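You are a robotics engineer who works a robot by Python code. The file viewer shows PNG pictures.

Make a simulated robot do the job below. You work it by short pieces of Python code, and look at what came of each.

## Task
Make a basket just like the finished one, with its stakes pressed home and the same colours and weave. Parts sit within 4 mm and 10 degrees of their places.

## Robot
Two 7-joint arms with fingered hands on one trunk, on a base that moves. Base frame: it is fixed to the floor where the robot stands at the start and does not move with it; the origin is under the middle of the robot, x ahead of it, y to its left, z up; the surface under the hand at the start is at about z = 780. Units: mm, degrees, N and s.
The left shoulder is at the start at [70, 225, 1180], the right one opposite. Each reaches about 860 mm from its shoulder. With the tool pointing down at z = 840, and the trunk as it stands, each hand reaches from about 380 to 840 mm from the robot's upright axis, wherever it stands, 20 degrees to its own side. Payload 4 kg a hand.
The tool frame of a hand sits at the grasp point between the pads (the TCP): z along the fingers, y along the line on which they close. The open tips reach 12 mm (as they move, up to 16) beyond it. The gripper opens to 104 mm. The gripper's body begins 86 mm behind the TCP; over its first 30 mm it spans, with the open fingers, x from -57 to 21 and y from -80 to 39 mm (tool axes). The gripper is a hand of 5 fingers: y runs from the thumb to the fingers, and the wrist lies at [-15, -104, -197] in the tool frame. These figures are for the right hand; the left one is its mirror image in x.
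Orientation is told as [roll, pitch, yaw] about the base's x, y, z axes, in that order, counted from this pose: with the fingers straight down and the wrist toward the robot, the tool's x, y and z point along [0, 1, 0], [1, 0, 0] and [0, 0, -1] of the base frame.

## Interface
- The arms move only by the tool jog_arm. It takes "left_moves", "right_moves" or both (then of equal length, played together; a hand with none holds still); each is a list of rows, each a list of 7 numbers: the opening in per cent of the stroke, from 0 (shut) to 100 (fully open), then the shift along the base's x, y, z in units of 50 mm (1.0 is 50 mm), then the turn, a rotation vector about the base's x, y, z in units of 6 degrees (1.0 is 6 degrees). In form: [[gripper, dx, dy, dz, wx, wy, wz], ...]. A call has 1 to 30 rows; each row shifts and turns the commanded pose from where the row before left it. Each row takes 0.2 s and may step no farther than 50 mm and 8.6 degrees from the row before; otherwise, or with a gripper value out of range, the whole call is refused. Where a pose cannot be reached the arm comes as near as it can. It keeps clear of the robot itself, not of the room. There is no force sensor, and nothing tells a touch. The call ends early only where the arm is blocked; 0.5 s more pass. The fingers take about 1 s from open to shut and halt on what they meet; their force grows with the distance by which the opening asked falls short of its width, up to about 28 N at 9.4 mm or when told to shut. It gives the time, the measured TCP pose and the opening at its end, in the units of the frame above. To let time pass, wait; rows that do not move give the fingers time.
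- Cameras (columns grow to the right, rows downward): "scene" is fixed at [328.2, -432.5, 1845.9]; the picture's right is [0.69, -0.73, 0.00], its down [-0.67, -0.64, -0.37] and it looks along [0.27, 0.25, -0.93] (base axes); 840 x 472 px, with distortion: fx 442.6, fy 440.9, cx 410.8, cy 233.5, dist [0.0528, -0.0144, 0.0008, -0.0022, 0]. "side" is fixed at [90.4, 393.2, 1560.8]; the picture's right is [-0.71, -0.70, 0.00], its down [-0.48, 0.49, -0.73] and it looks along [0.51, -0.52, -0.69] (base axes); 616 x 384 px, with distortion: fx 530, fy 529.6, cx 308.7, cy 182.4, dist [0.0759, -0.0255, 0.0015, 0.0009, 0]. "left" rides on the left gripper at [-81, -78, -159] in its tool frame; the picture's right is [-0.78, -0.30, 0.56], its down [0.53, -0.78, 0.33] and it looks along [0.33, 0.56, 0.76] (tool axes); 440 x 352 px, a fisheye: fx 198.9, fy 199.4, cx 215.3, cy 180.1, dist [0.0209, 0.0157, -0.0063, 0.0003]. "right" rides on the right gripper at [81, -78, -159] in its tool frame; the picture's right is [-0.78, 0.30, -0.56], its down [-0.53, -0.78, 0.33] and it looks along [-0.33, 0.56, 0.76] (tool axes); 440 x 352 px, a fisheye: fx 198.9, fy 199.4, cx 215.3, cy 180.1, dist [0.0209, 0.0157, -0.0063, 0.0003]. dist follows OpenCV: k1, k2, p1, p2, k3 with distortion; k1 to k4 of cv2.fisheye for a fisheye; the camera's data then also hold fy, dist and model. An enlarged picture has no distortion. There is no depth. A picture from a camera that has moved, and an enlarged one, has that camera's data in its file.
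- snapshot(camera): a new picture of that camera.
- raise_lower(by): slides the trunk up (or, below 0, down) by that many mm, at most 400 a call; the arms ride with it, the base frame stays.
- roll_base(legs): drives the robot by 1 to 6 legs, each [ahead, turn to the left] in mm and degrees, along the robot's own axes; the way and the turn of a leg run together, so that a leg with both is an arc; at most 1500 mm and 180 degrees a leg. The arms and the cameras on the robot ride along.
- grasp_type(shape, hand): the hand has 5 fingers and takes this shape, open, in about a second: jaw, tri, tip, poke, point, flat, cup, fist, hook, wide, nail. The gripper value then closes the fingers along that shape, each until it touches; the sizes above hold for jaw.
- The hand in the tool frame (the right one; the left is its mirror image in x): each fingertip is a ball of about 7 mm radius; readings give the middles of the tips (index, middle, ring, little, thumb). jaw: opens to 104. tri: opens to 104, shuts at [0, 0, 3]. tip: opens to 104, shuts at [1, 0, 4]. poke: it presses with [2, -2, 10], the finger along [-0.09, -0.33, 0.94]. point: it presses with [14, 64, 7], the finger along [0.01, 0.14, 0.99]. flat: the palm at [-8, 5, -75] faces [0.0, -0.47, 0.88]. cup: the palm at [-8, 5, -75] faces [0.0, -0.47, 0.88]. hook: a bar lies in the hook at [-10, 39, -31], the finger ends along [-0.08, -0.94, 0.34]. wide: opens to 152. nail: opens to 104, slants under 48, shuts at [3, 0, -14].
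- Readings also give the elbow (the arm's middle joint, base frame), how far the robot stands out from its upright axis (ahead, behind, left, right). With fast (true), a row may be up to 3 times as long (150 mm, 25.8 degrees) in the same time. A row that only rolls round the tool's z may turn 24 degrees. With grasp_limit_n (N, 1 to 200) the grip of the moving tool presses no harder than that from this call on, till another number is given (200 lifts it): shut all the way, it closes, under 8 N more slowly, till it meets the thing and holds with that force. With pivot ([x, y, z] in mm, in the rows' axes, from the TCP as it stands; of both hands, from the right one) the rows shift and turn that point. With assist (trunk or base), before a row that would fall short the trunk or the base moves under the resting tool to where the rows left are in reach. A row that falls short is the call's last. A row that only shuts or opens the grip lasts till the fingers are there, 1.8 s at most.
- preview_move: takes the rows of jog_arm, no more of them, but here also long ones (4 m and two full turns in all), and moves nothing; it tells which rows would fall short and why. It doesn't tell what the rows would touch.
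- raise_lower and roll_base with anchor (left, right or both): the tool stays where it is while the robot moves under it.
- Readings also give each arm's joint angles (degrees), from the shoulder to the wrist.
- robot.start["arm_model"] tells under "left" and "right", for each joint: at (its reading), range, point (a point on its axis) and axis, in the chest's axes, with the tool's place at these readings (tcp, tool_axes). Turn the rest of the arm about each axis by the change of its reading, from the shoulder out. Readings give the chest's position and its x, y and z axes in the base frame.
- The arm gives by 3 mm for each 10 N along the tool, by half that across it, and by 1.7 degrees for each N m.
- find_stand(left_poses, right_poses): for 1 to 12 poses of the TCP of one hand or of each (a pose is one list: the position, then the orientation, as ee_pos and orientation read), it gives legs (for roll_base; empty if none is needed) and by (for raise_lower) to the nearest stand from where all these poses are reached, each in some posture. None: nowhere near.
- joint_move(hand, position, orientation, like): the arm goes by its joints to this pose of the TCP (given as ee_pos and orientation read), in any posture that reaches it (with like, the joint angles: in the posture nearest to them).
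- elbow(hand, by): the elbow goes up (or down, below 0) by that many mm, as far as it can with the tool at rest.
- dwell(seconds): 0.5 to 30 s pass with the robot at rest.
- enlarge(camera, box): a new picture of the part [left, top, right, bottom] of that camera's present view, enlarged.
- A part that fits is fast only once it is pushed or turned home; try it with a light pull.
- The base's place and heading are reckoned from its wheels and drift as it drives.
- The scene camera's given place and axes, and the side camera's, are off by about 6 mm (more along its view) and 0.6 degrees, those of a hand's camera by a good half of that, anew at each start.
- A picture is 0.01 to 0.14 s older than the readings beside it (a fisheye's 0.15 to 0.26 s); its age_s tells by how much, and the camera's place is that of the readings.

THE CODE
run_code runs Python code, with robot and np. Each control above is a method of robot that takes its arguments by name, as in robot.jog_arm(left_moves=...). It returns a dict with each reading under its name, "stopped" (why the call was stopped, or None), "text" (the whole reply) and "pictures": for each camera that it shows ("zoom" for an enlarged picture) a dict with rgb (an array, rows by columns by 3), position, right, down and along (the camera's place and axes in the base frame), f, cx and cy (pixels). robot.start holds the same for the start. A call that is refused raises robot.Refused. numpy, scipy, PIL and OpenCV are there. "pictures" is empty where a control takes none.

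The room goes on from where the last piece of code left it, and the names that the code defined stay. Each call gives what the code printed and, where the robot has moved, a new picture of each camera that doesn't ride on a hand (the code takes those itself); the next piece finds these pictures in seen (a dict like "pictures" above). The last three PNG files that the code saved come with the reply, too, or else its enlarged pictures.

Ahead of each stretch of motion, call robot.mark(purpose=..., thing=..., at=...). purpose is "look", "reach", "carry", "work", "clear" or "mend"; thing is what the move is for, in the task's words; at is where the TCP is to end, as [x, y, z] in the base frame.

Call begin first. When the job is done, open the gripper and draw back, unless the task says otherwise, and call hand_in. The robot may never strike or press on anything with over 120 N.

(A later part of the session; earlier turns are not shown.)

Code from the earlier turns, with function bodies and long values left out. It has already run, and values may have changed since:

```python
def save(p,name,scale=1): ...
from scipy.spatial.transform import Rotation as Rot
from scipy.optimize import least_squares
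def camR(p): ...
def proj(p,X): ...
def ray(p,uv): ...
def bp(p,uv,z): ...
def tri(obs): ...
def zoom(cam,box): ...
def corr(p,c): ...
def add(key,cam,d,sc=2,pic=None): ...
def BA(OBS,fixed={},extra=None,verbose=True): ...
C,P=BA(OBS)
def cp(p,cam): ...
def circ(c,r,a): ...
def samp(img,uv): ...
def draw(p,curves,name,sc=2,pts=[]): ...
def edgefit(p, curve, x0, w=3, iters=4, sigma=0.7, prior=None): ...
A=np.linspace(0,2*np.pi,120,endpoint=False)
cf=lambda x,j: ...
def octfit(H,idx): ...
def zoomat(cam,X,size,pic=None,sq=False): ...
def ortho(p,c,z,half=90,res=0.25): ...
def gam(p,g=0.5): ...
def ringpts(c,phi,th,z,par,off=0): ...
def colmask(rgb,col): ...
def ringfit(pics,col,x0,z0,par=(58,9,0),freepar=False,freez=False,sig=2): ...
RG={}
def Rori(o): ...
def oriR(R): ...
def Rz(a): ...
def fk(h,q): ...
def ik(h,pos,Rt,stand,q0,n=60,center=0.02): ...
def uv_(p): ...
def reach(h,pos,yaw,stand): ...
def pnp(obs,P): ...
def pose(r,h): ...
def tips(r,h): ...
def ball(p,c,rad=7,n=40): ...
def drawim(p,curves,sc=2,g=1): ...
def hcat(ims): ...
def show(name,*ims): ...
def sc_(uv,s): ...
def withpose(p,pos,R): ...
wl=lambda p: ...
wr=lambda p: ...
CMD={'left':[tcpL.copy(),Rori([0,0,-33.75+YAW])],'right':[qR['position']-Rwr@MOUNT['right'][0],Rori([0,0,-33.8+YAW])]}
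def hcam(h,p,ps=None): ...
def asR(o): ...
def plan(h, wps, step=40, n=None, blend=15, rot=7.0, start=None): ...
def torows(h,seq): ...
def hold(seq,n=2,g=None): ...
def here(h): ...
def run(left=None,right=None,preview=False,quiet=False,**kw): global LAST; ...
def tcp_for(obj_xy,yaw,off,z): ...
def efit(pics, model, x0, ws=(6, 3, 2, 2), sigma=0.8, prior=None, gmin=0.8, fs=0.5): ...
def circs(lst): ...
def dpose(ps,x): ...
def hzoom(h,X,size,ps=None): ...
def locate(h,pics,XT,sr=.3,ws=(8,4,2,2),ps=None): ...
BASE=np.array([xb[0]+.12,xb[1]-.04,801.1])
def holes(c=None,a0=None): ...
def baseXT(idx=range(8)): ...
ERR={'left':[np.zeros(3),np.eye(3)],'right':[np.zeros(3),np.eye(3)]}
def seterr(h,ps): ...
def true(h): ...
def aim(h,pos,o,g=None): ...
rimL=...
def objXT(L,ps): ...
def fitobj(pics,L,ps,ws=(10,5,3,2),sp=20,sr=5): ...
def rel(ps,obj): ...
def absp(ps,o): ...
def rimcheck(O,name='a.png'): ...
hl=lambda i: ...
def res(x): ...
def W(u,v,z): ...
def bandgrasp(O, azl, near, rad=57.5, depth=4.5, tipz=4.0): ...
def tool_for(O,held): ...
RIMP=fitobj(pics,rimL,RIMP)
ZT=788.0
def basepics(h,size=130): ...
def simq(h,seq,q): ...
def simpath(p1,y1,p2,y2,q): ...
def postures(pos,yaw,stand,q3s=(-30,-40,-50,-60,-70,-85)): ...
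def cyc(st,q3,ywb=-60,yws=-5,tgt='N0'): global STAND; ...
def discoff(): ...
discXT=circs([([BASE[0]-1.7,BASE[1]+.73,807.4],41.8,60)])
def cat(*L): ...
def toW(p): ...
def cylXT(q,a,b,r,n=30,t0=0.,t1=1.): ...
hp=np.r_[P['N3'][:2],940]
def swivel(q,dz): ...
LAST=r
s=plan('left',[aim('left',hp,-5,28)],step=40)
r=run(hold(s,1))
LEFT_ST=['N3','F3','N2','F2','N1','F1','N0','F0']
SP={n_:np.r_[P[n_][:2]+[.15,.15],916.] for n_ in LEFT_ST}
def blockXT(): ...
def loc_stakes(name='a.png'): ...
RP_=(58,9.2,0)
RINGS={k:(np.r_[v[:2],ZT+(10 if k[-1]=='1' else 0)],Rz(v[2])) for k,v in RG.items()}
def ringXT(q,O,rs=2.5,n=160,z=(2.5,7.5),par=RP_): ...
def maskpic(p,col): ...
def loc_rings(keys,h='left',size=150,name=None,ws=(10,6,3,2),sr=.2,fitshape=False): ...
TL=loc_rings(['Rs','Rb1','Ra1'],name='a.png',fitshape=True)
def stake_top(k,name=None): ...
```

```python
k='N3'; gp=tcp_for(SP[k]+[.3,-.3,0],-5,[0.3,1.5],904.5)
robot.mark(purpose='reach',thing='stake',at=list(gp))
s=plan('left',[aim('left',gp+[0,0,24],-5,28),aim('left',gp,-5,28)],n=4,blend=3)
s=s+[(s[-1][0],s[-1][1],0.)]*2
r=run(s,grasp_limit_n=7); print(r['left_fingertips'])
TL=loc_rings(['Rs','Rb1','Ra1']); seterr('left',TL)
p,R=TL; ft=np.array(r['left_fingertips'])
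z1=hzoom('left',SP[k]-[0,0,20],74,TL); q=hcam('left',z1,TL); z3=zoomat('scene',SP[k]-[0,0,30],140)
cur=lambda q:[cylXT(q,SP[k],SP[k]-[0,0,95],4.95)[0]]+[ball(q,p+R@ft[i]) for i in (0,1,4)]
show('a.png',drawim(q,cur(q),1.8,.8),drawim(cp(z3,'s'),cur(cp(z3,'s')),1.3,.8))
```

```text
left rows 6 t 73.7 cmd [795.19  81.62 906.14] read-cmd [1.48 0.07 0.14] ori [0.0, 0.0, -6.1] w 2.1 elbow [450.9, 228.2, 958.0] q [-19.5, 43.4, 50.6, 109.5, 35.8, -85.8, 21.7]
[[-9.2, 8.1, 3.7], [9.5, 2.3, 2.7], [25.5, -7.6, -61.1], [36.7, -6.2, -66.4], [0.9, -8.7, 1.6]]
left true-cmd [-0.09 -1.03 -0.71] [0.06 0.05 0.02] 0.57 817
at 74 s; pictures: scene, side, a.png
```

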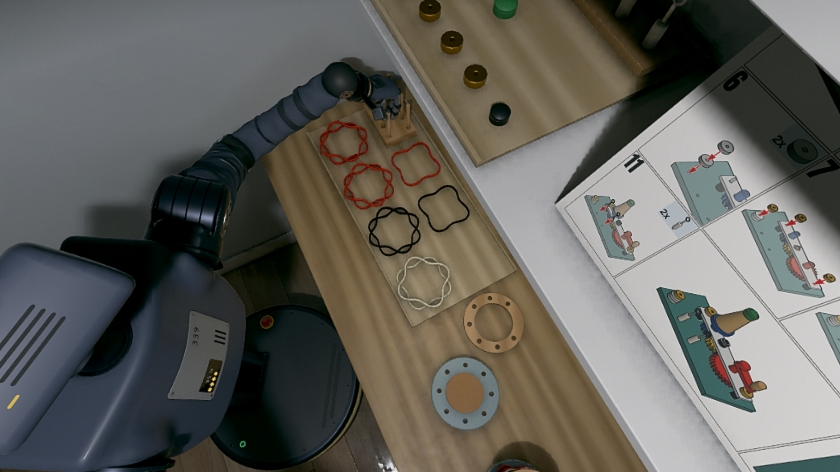

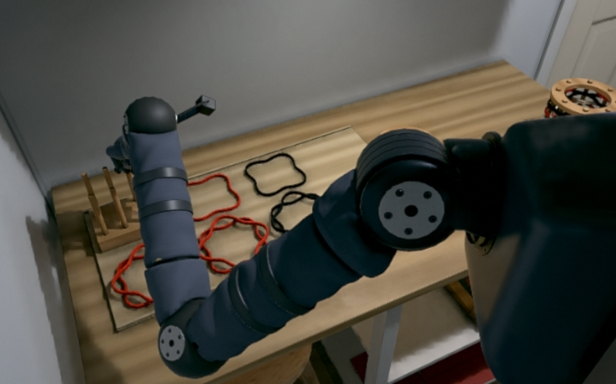

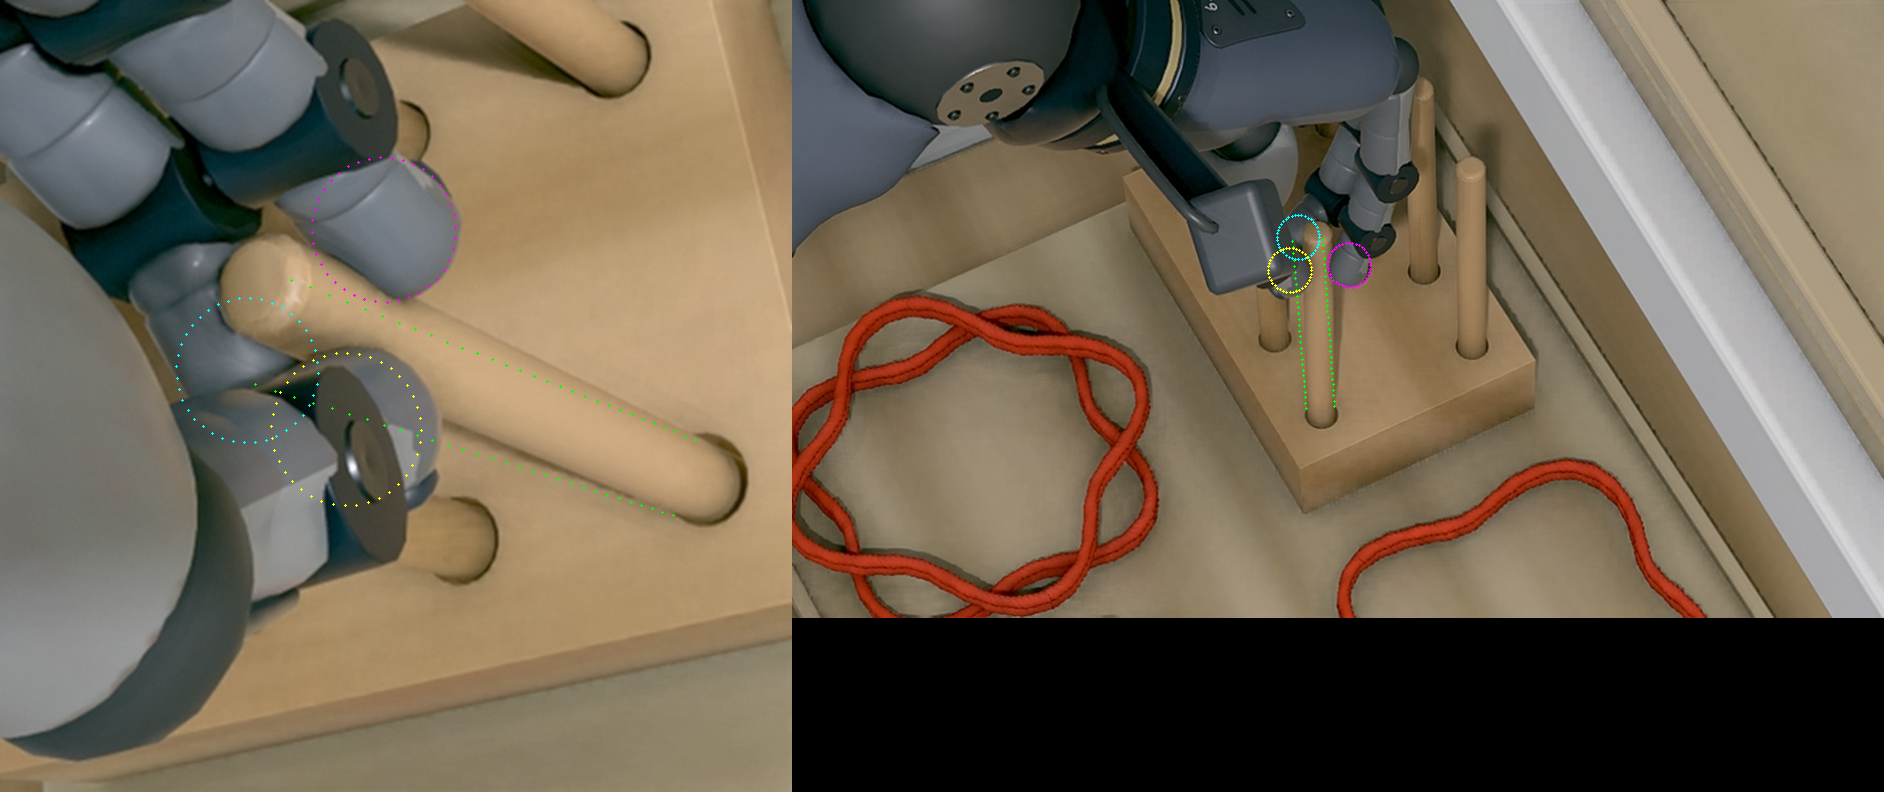

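```python
p0,R0_=CMD['left']
robot.mark(purpose='carry',thing='stake',at=list(p0+[0,0,46]))
s=plan('left',[(p0+[0,0,46],None,None)],n=4)
r=run(hold(s,2)); print(r['left_fingertips'])
TL=loc_rings(['Rs','Rb1','Ra1']); seterr('left',TL); p,R=TL
z1=hzoom('left',p-[0,0,40],100,TL); q=hcam('left',z1,TL); z3=zoomat('scene',p-[0,0,50],140); q3=cp(z3,'s'); z2=zoomat('side',p-[0,0,60],120)
show('a.png',drawim(q,[],1.8,.8),drawim(q3,[],1.3,.8)); save(z2,'b.png',1.5)
```

```text
left rows 6 t 75.1 cmd [795.19  81.62 952.14] read-cmd [0.57 0.55 0.24] ori [-0.4, 0.2, -6.0] w 2.1 elbow [471.5, 229.5, 974.7] q [-17.6, 48.0, 53.7, 110.5, 39.4, -92.5, 22.3]
[[-9.2, 7.5, 3.7], [8.8, 2.0, 2.5], [24.8, -4.1, -64.7], [35.3, -5.4, -70.3], [0.0, -10.5, 1.8]]
left true-cmd [ 0.35 -0.78  0.52] [-0.32  0.12 -0.02] 0.59 851
at 75 s; pictures: scene, side, a.png, b.png
```

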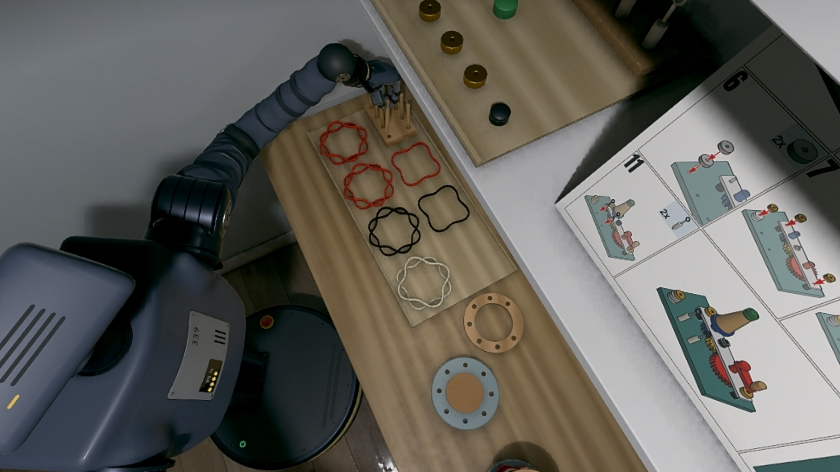

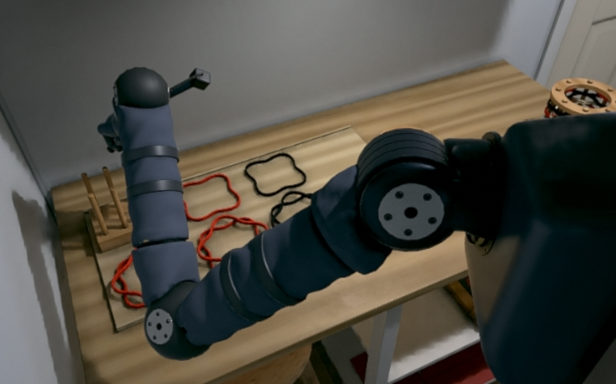

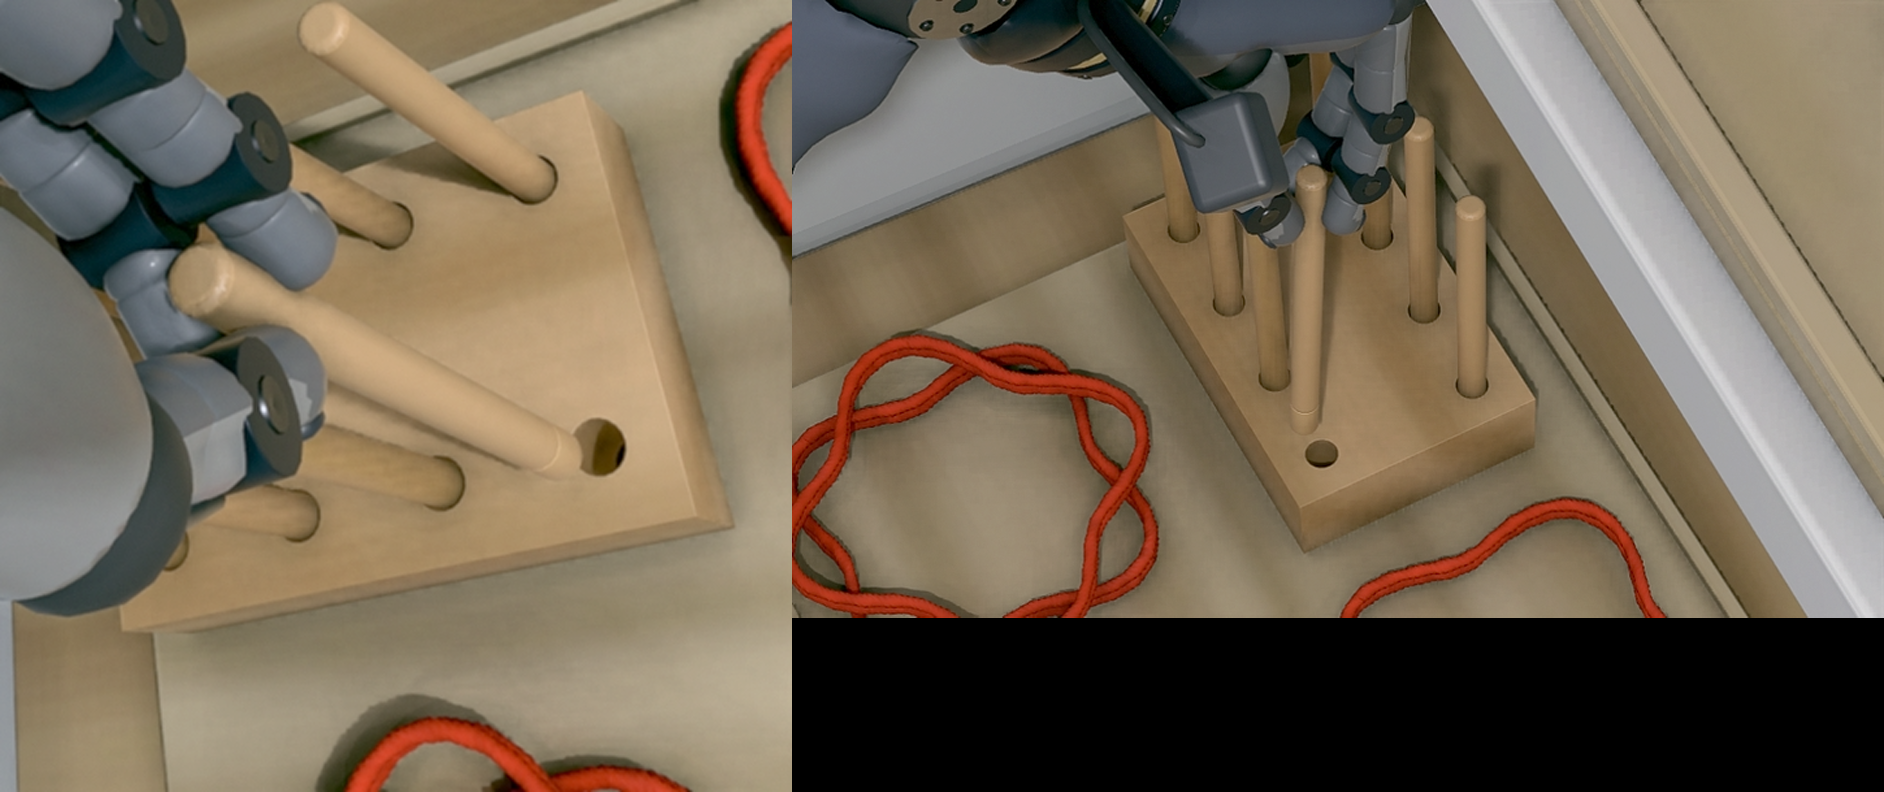

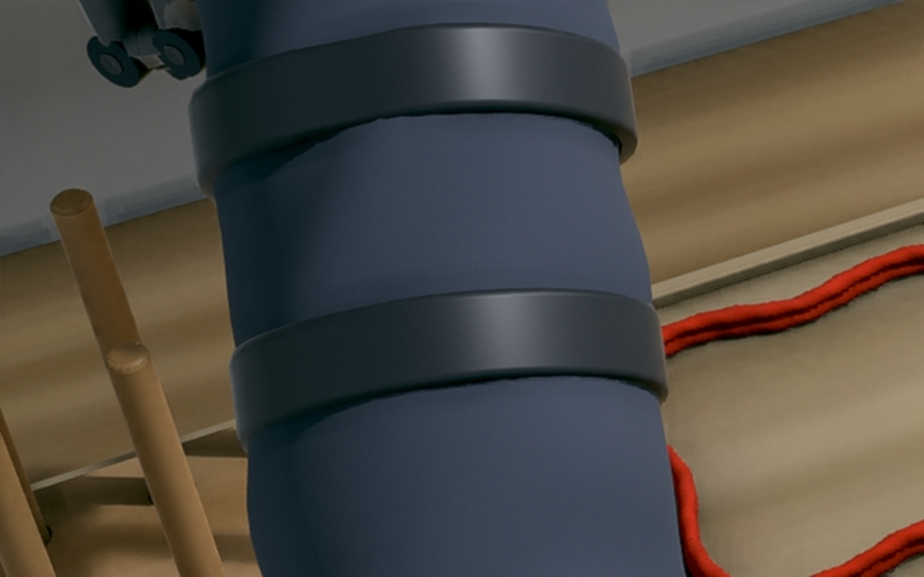

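```python
SL=127.0
def stake_ends(ps,x):
    # x: place at tool z=3 (2), slopes (2), tool z of the top
    d=np.array([x[2],x[3],1.]); d/=np.linalg.norm(d); top=np.array([x[0],x[1],3.])+d*(x[4]-3)/d[2]
    return ps[0]+ps[1]@top, ps[0]+ps[1]@(top+d*SL)
def endarc(q,c,ax,r,n=9,span=50,fil=1.5):
    # silhouette of a rounded end; ax points out of the end
    v=c-q['position']; v/=np.linalg.norm(v); e1=ax-v*(ax@v); e1/=np.linalg.norm(e1)
    u1=e1-ax*(e1@ax); u1/=np.linalg.norm(u1); u2=np.cross(ax,u1)
    def pts(a):
        rad=np.outer(np.cos(a),u1)+np.outer(np.sin(a),u2); cc=c-ax*fil+(r-fil)*rad; t=np.cross(ax,rad); nn=np.cross(t,v); nn/=np.linalg.norm(nn,axis=1)[:,None]; nn*=np.sign(nn@e1)[:,None]; return cc+fil*nn
    a=np.radians(np.linspace(-span,span,n)); return pts(a),pts(a+.02)
def stakeXT(q,top,tip,t0=.3,t1=.88,ends=(1,1)):
    ax=(tip-top)/np.linalg.norm(tip-top); L=[cylXT(q,top,tip,4.95,36,t0,t1)]
    if ends[0]: L.append(endarc(q,top,-ax,4.95,15,80))
    if ends[1]: L.append(endarc(q,tip,ax,4.8,15,70))
    return cat(*L)
ob=[(q,sc_((195,283),1.8),0),(q3,sc_((518,177),1.3),0),(q,sc_((556,452),1.8),1),(q3,sc_((513,421),1.3),1)]
def res(x):
    e=stake_ends(TL,x); return np.r_[np.concatenate([proj(c,e[i])[0]-uv for c,uv,i in ob])*[1,1,1,1,.3,.3,.3,.3],(x[0]-0)/1,(x[1]-2.5)/1,(x[4]+10.6)/1]
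s=least_squares(res,[0,3,0,-.04,-10.6]); print(s.x,s.fun)
pp=[q,q3]
x,e,n=efit(pp,lambda x,j:(pp[j],*stakeXT(pp[j],*stake_ends(TL,x))),s.x,(4,3,2),prior=lambda x:[(x[0]-0)/1.5,(x[1]-2.5)/1.5,(x[4]+10.6)/2],gmin=.4); print(x,np.degrees(x[2:4]),e,n); SX=x
show('a.png',*[drawim(c,[stakeXT(c,*stake_ends(TL,x))[0]],s_,.9) for c,s_ in zip(pp,(1.8,1.3))])
```

```text
[-0.47  1.41  0.02 -0.06 -9.83] [-0.49 -0.33 -0.12  0.48 -0.28  0.37  0.63  0.06 -0.47 -1.09  0.77]
[ -2.56   0.09   0.02  -0.06 -13.  ] [ 1.23 -3.37] 0.29 160
at 75 s; pictures: a.png
```

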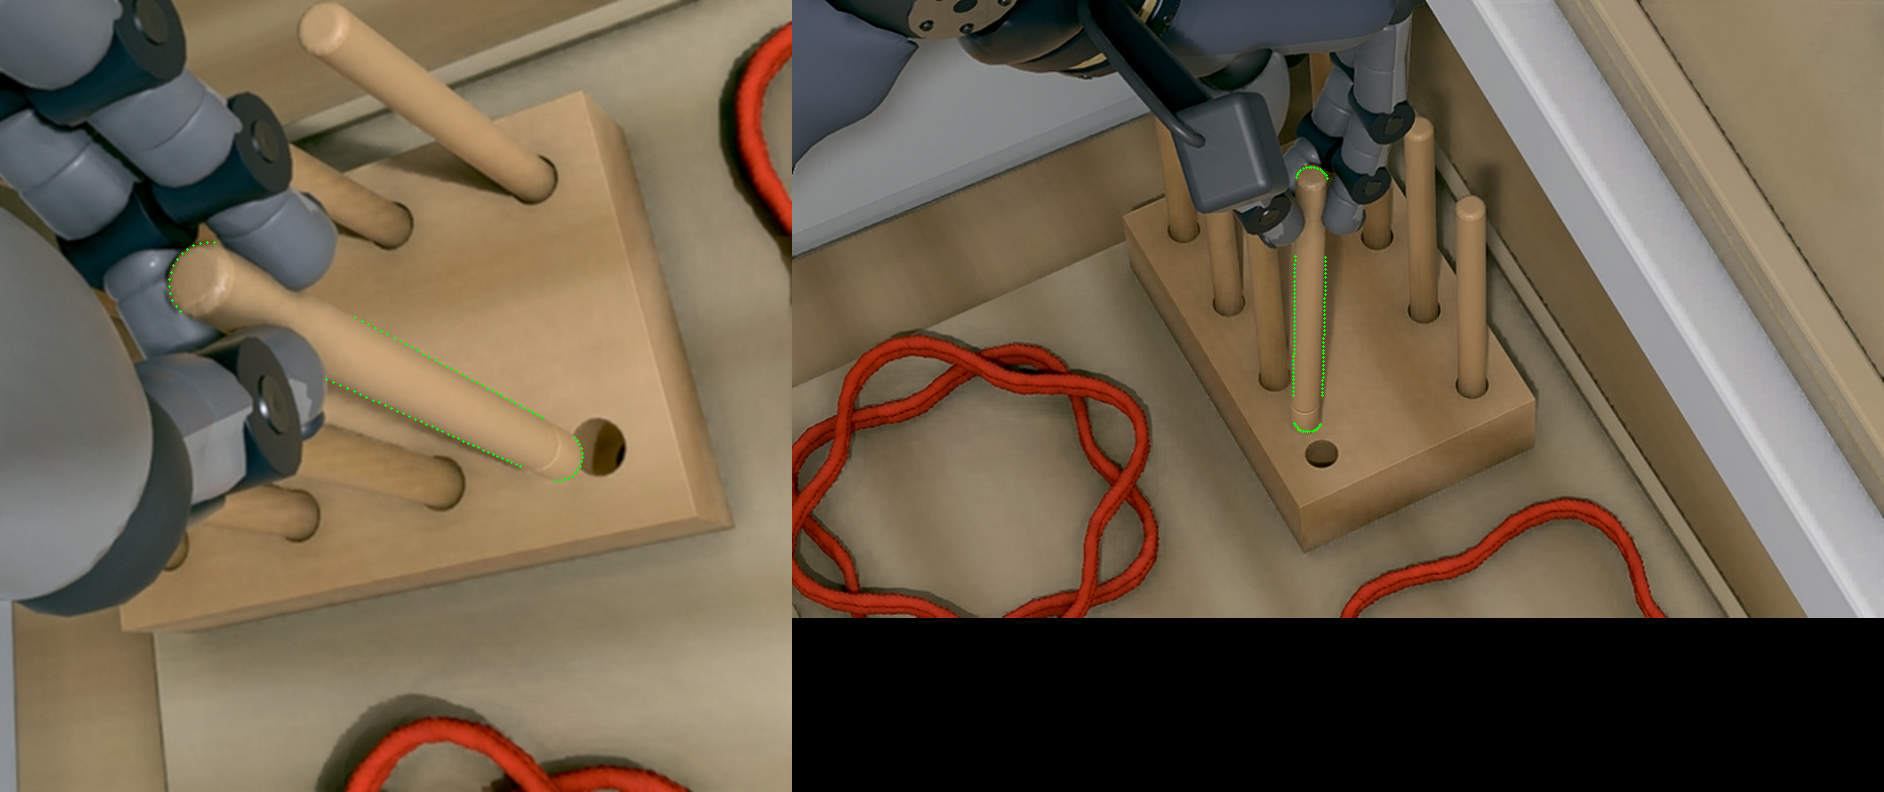

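```python
def pose_for_stake(tip,yaw,x):
    R=asR(yaw); top,tp=stake_ends((np.zeros(3),R),x); d=(tp-top)/SL
    c=np.cross(d,[0,0,-1]); R=Rot.from_rotvec(c/np.linalg.norm(c)*np.arcsin(np.linalg.norm(c))).as_matrix()@R
    return np.array(tip)-stake_ends((np.zeros(3),R),x)[1],R
SX=np.array([-.5,1.4,.02,-.06,-10.5])
HI=3; YB=-75
gp,gR=pose_for_stake(holes()[HI]+[0,0,12],YB,SX); print(gp,oriR(gR))
ERR['left']=[np.zeros(3),np.eye(3)]
p0=CMD['left'][0]
wps=[(W(0,690,950),-40,None),(np.r_[BASE[:2],gp[2]+12],gR,None),(gp,gR,None)]
s=plan('left',wps,step=42,blend=18); print(len(s))
o=simq('left',s,LAST['left_joint angles']); qq=np.array([x[0] for x in o]); print(qq.min(0),qq.max(0),min(x[1][2] for x in o))
t=run(s,preview=True)['text']; print(t[:200])
if 'short' not in t:
    robot.mark(purpose='carry',thing='stake',at=list(gp))
    r=run(hold(s,2)); print(r['left_fingertips'])
    z5=hzoom('left',holes()[HI]*.6+BASE*.4+[0,0,25],150,true('left')); z4=hzoom('right',holes()[HI]+[0,0,45],74,true('right'))
    show('a.png',*[drawim(c,[stakeXT(c,*stake_ends(true('left'),SX))[0],baseXT()[0]],1.9,.9) for c in (hcam('left',z5,true('left')),hcam('right',z4,true('right')))])
```

```text
[ 431.73 -562.82  929.47] [ -1.15  -3.43 -74.97]
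20
[-17.64   3.56 -46.49  86.67  24.06 -98.26  23.24] [ 51.57  53.96  52.33 126.97  41.23 -82.02  38.48] 956.829079133781
every row is in reach
left fingertips at the last pose, as now bent (base frame): [[417.0, -575.0, 926.0], [433.0, -566.0, 927.0], [448.0, -553.0, 993.0], [458.0, -549.0, 999.0], [422.0, -557.0, 927.0
left rows 22 t 79.7 cmd [ 431.73 -562.82  929.47] read-cmd [-0.36  0.82 -0.19] ori [-1.2, -3.2, -75.8] w 0.0 elbow [486.7, -174.8, 992.2] q [53.5, 5.1, -49.4, 86.8, 26.5, -81.3, 29.7]
[[-11.1, 6.7, 3.9], [9.4, 0.8, 1.6], [25.6, -5.5, -64.8], [36.9, -5.3, -70.0], [-0.2, -9.3, 3.4]]
at 80 s; pictures: scene, side, a.png
```

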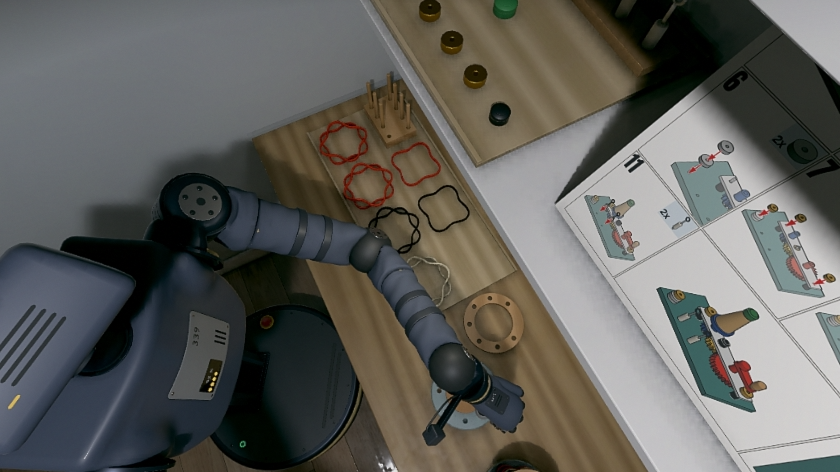

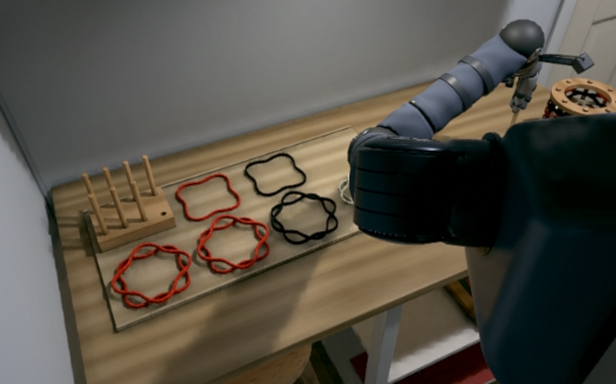

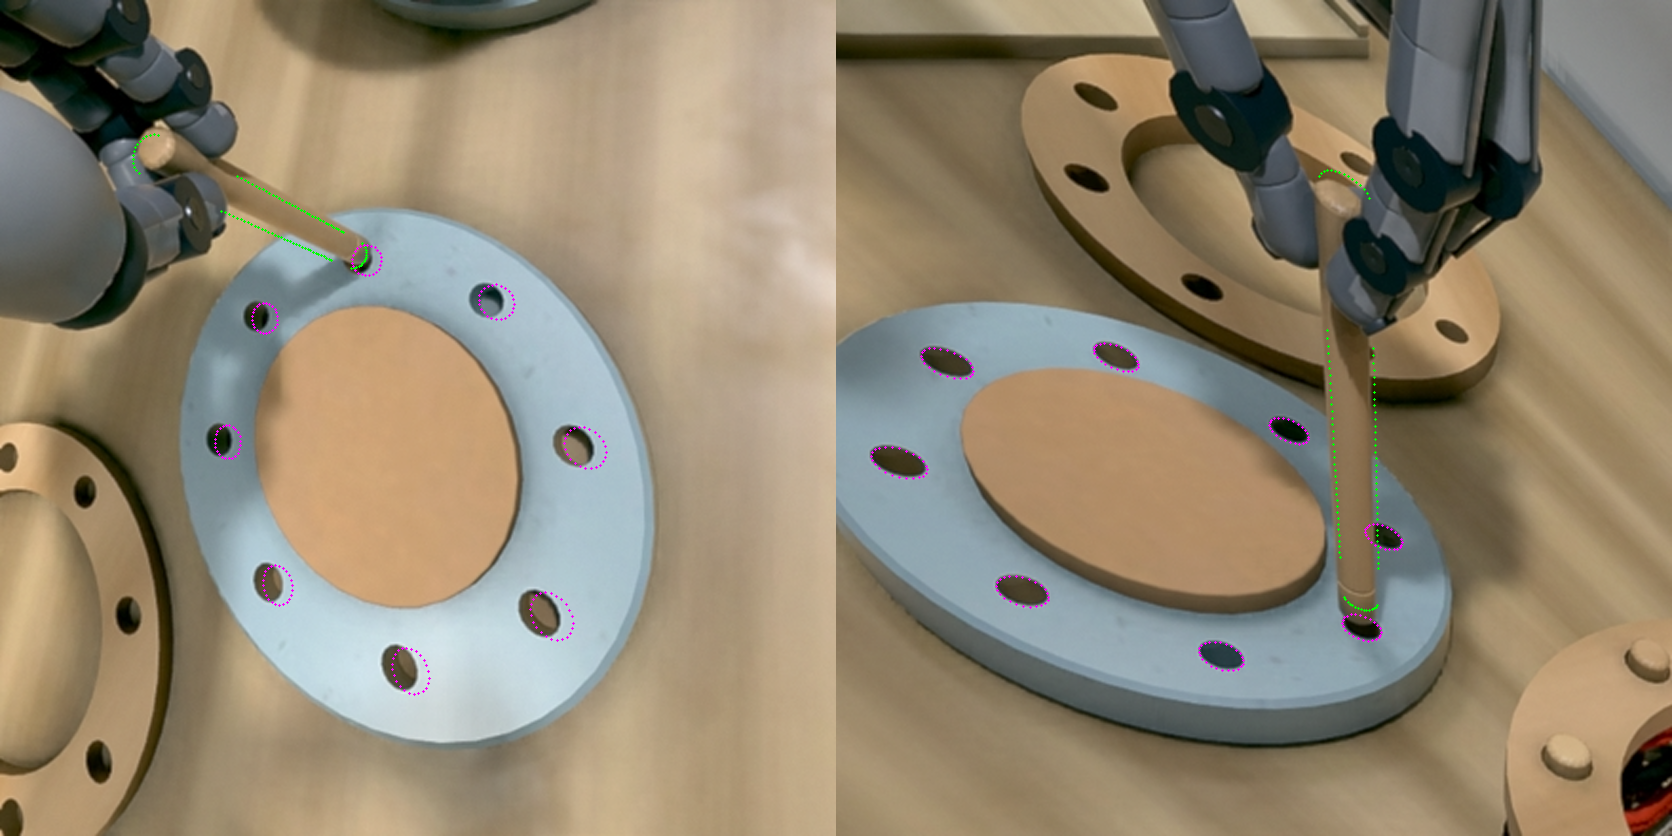

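```python
EMPTY=list(range(8))
def loc_base(verbose=False):
    za=hzoom('left',BASE,130,true('left')); zc=hzoom('right',BASE,74,true('right')); out={}
    XT=cat(baseXT(EMPTY),discXT) if len(EMPTY) else discXT
    for h,zs,XTs in (('left',[za,hzoom('left',RIMP[0],120,true('left'))],[baseXT(EMPTY),objXT(rimL,RIMP)]),('right',[zc,hzoom('right',RIMP[0],74,true('right'))],[baseXT(EMPTY),objXT(rimL,RIMP)])):
        ps=true(h)
        x,e,n=efit(zs,lambda x,j:(hcam(h,zs[j],dpose(ps,x)),*XTs[j]),np.zeros(6),(10,6,3,1.5),prior=lambda x:np.r_[x[:3]/20,x[3:]/.4*.5])
        seterr(h,dpose(ps,x))
        if verbose or e>.35: print(h,'err',ERR[h][0],Rot.from_matrix(ERR[h][1]).as_rotvec(degrees=True),e,n)
loc_base(True)
def fit_stake(SX,name='a.png',freeL=False,ends=(1,1),t1=.88,ws=(8,5,3,2)):
    global SL
    TL=true('left'); top,tip=stake_ends(TL,SX); mid=(top+tip)/2
    zs=[('left',hzoom('left',top*.6+tip*.4,80,TL)),('right',hzoom('right',top*.45+tip*.55,74,true('right')))]
    pp=[hcam(h,z,true(h)) for h,z in zs]; L0_=SL
    def model(x,j):
        global SL
        SL=L0_+(x[5] if freeL else 0); return (pp[j],*stakeXT(pp[j],*stake_ends(TL,x),t0=.3 if j==0 else .42,t1=t1,ends=ends))
    x,e,n=efit(pp,model,np.r_[SX,[0] if freeL else []],ws,prior=lambda x:(x[[0,1,4]]-SX[[0,1,4]])/5,gmin=.5)
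    SL=L0_+(x[5] if freeL else 0); top,tip=stake_ends(TL,x); H=holes()[HI]
    print('stake in hand',x[[0,1,4]],np.degrees(x[2:4]),'L',round(SL,1),e,n,'| tip-hole',tip-H,'top-hole',top-H)
    if name: show(name,*[drawim(c,[model(x,j)[1],baseXT(EMPTY)[0]],1.9,.9) for j,c in enumerate(pp)])
    return x[:5],top,tip
SX,top,tip=fit_stake(SX,freeL=True)
```

```text
left err [-2.57  0.2  -1.53] [0.3  0.04 0.09] 0.14 532
right err [-0.3  -0.44  0.  ] [0.   0.03 0.  ] 0.24 482
stake in hand [ -2.7    2.03 -11.29] [ 1.8  -2.95] L 133.1 0.18 188 | tip-hole [-3.04 -0.97  5.28] top-hole [ -4.71  -0.97 138.32]
at 80 s; pictures: a.png
```

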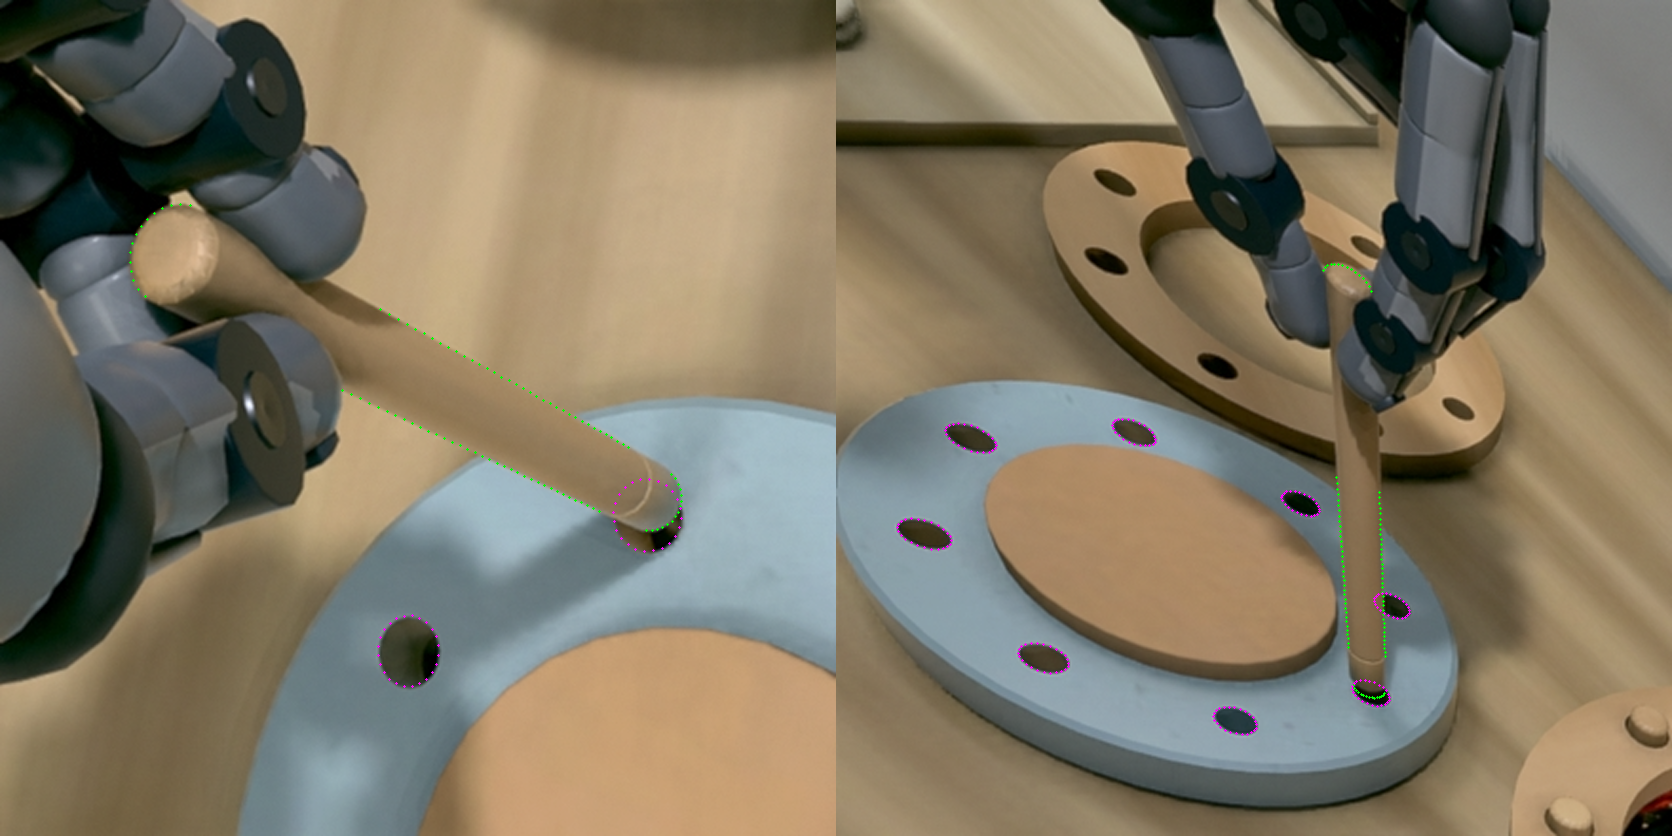

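```python
za=hzoom('left',tip+[0,0,5],40,true('left')); zb=hzoom('right',tip+[0,0,5],30,true('right'))
qa,qb=hcam('left',za,true('left')),hcam('right',zb,true('right'))
ax=(top-tip)/SL
cur=[circ(tip+ax*d,4.95,A[::6]) for d in (0,12,17.5)]
show('a.png',drawim(qa,[],2,.9),drawim(qb,[],2,.9)); show('b.png',drawim(qa,cur,2,.9),drawim(qb,cur,2,.9))
```

```text
at 80 s; pictures: a.png, b.png
```

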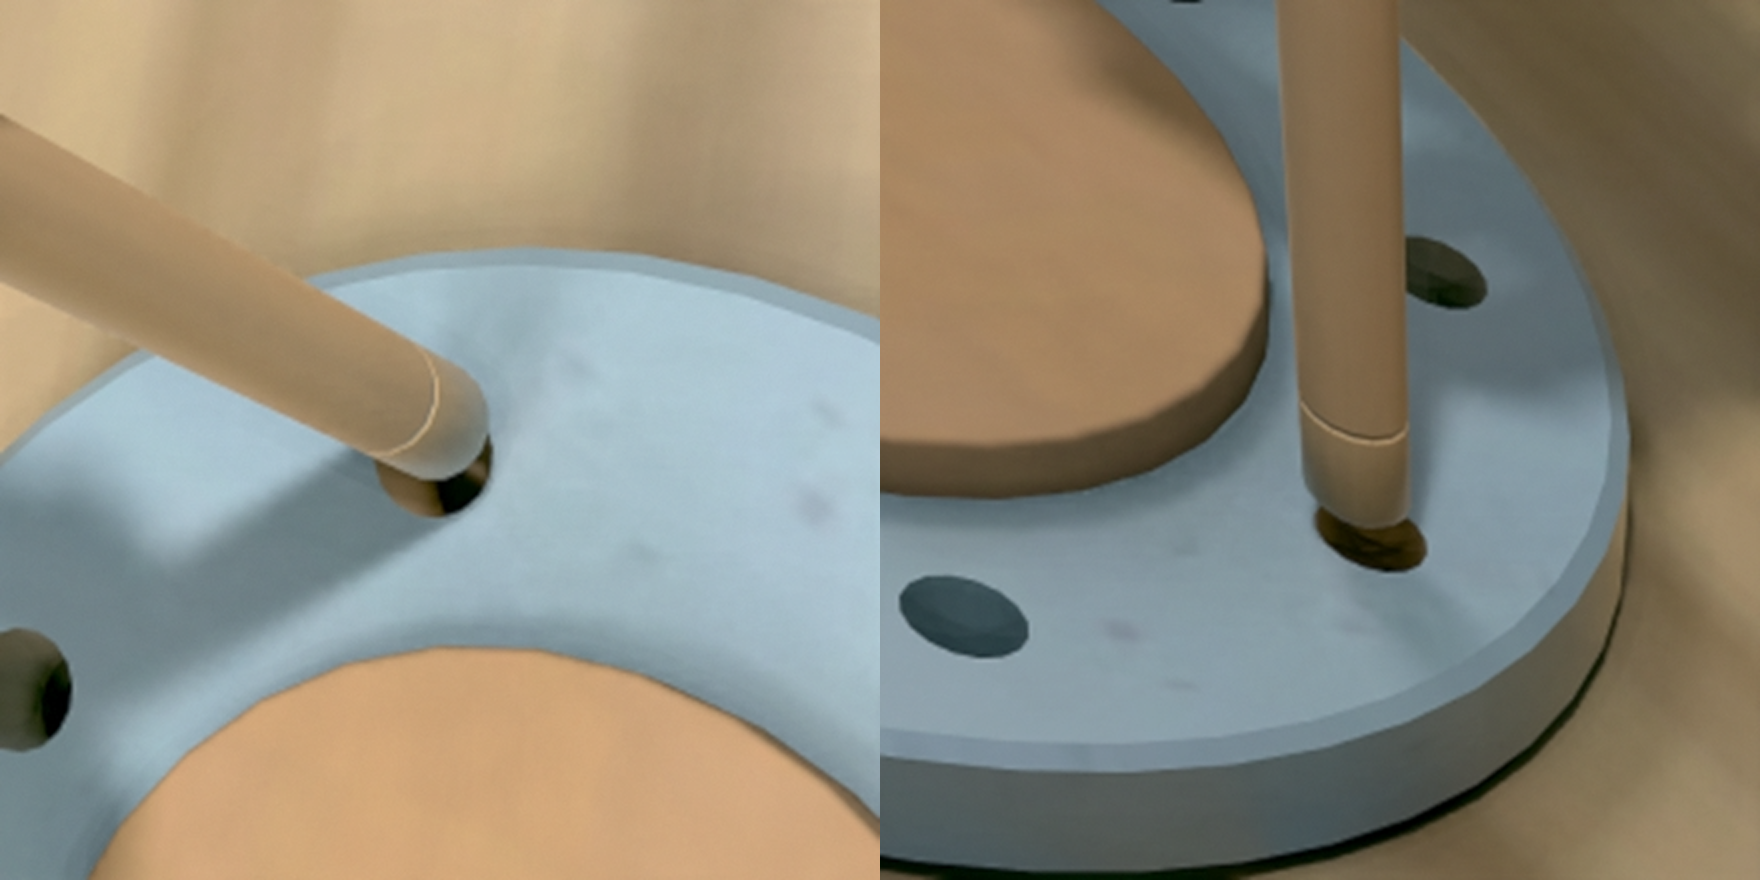

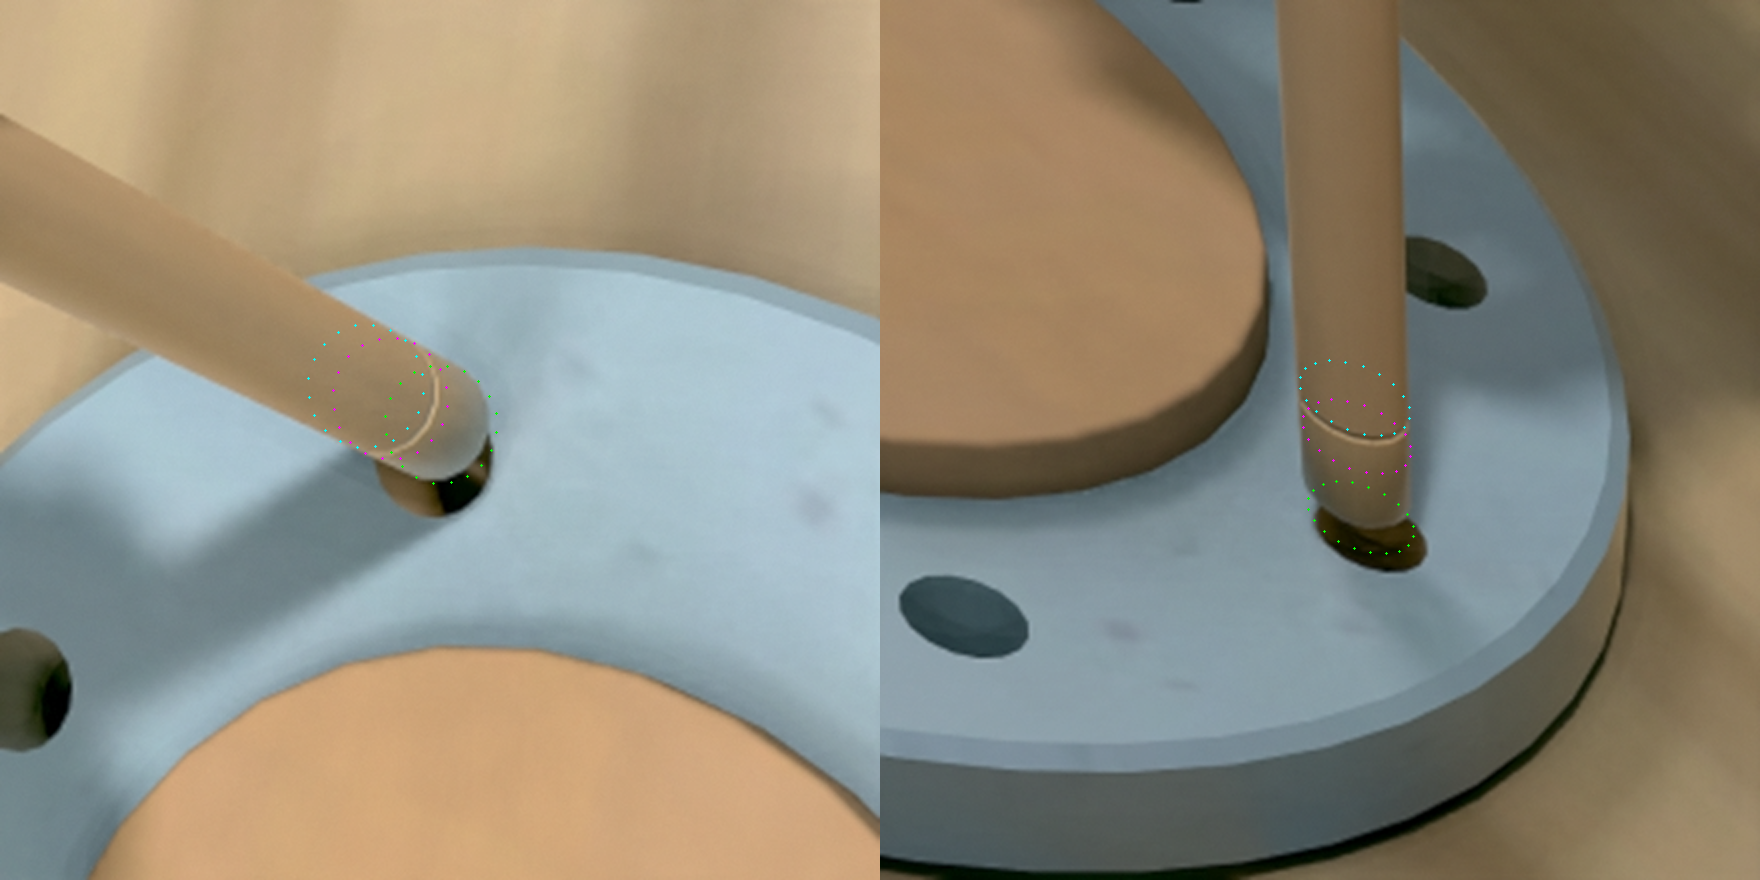

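```python
SL=130.
def stake_goal(h_above,SX,yaw=None):
    yaw=oriR(true('left')[1])[2] if yaw is None else yaw
    R=true('left')[1]; top,tp=stake_ends((np.zeros(3),R),SX); d=(tp-top)/SL; c=np.cross(d,[0,0,-1]); R=Rot.from_rotvec(c).as_matrix()@R
    return holes()[HI]+[0,0,h_above]-stake_ends((np.zeros(3),R),SX)[1],R
gp,gR=stake_goal(2.5,SX)
robot.mark(purpose='carry',thing='stake',at=list(gp))
s=plan('left',[aim('left',gp,gR)],n=2)
r=run(hold(s,2)); print(r['left_fingertips'])
loc_base(True)
SX,top,tip=fit_stake(SX,ends=(1,0),t1=.93,ws=(5,3,2))
```

```text
left rows 4 t 80.6 cmd [ 436.29 -561.85  923.62] read-cmd [-0.54  1.32  0.66] ori [-1.7, -3.0, -75.7] w 0.0 elbow [489.5, -173.6, 989.2] q [53.0, 5.8, -48.8, 86.6, 27.2, -80.5, 29.1]
[[-11.1, 6.7, 3.9], [9.4, 0.8, 1.6], [25.6, -5.5, -64.8], [36.9, -5.3, -70.0], [-0.2, -9.3, 3.4]]
left err [-1.13  1.24  0.27] [0.11 0.02 0.21] 0.15 536
right err [-0.05 -0.44 -0.03] [0.04 0.05 0.02] 0.27 473
stake in hand [ -2.68   2.1  -11.29] [ 1.77 -2.97] L 130.0 0.24 167 | tip-hole [1.46 0.61 4.32] top-hole [  1.5    1.01 134.32]
at 81 s; pictures: scene, side, a.png
```

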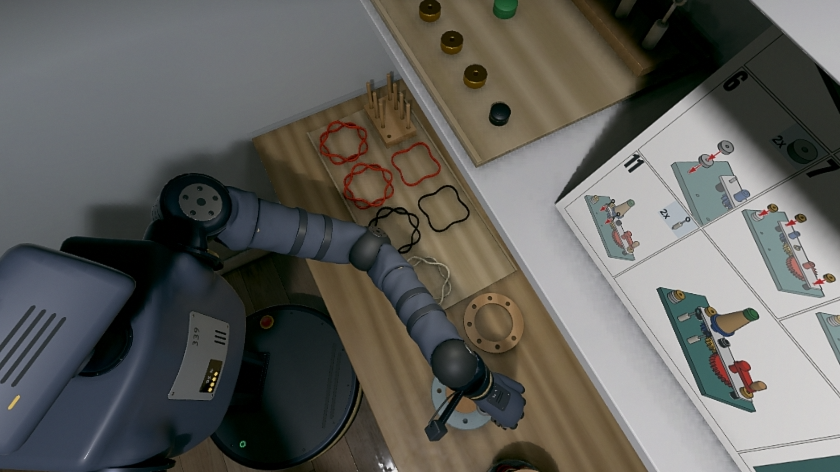

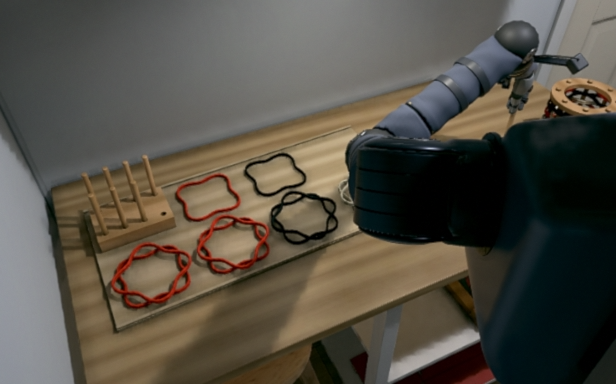

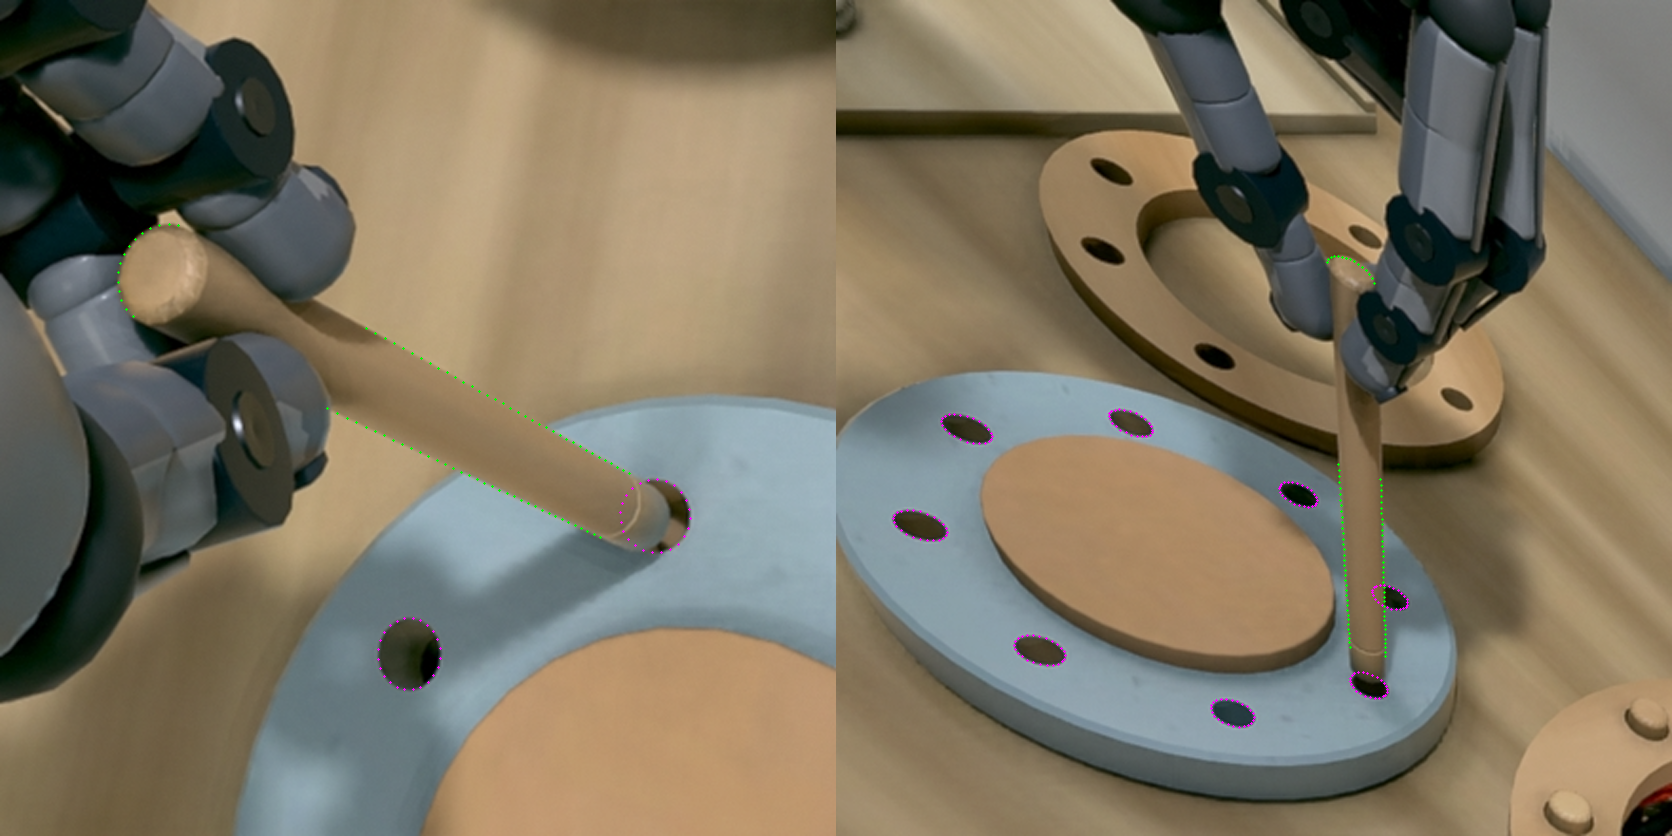

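```python
LAST=robot.dwell(seconds=.6)
loc_base(True)
SX,top,tip=fit_stake(SX,ends=(1,0),t1=.93,ws=(5,3,2),name=None)
show('a.png',np.zeros((8,8,3),'uint8'))
```

```text
left err [-1.34  1.28  0.15] [0.18 0.04 0.21] 0.14 534
right err [-0.35 -0.41  0.11] [0.   0.01 0.02] 0.27 472
stake in hand [ -2.65   2.14 -11.18] [ 1.66 -3.11] L 130.0 0.26 166 | tip-hole [0.95 0.97 4.08] top-hole [  1.36   0.99 134.08]
at 81 s; pictures: scene, side, a.png
```

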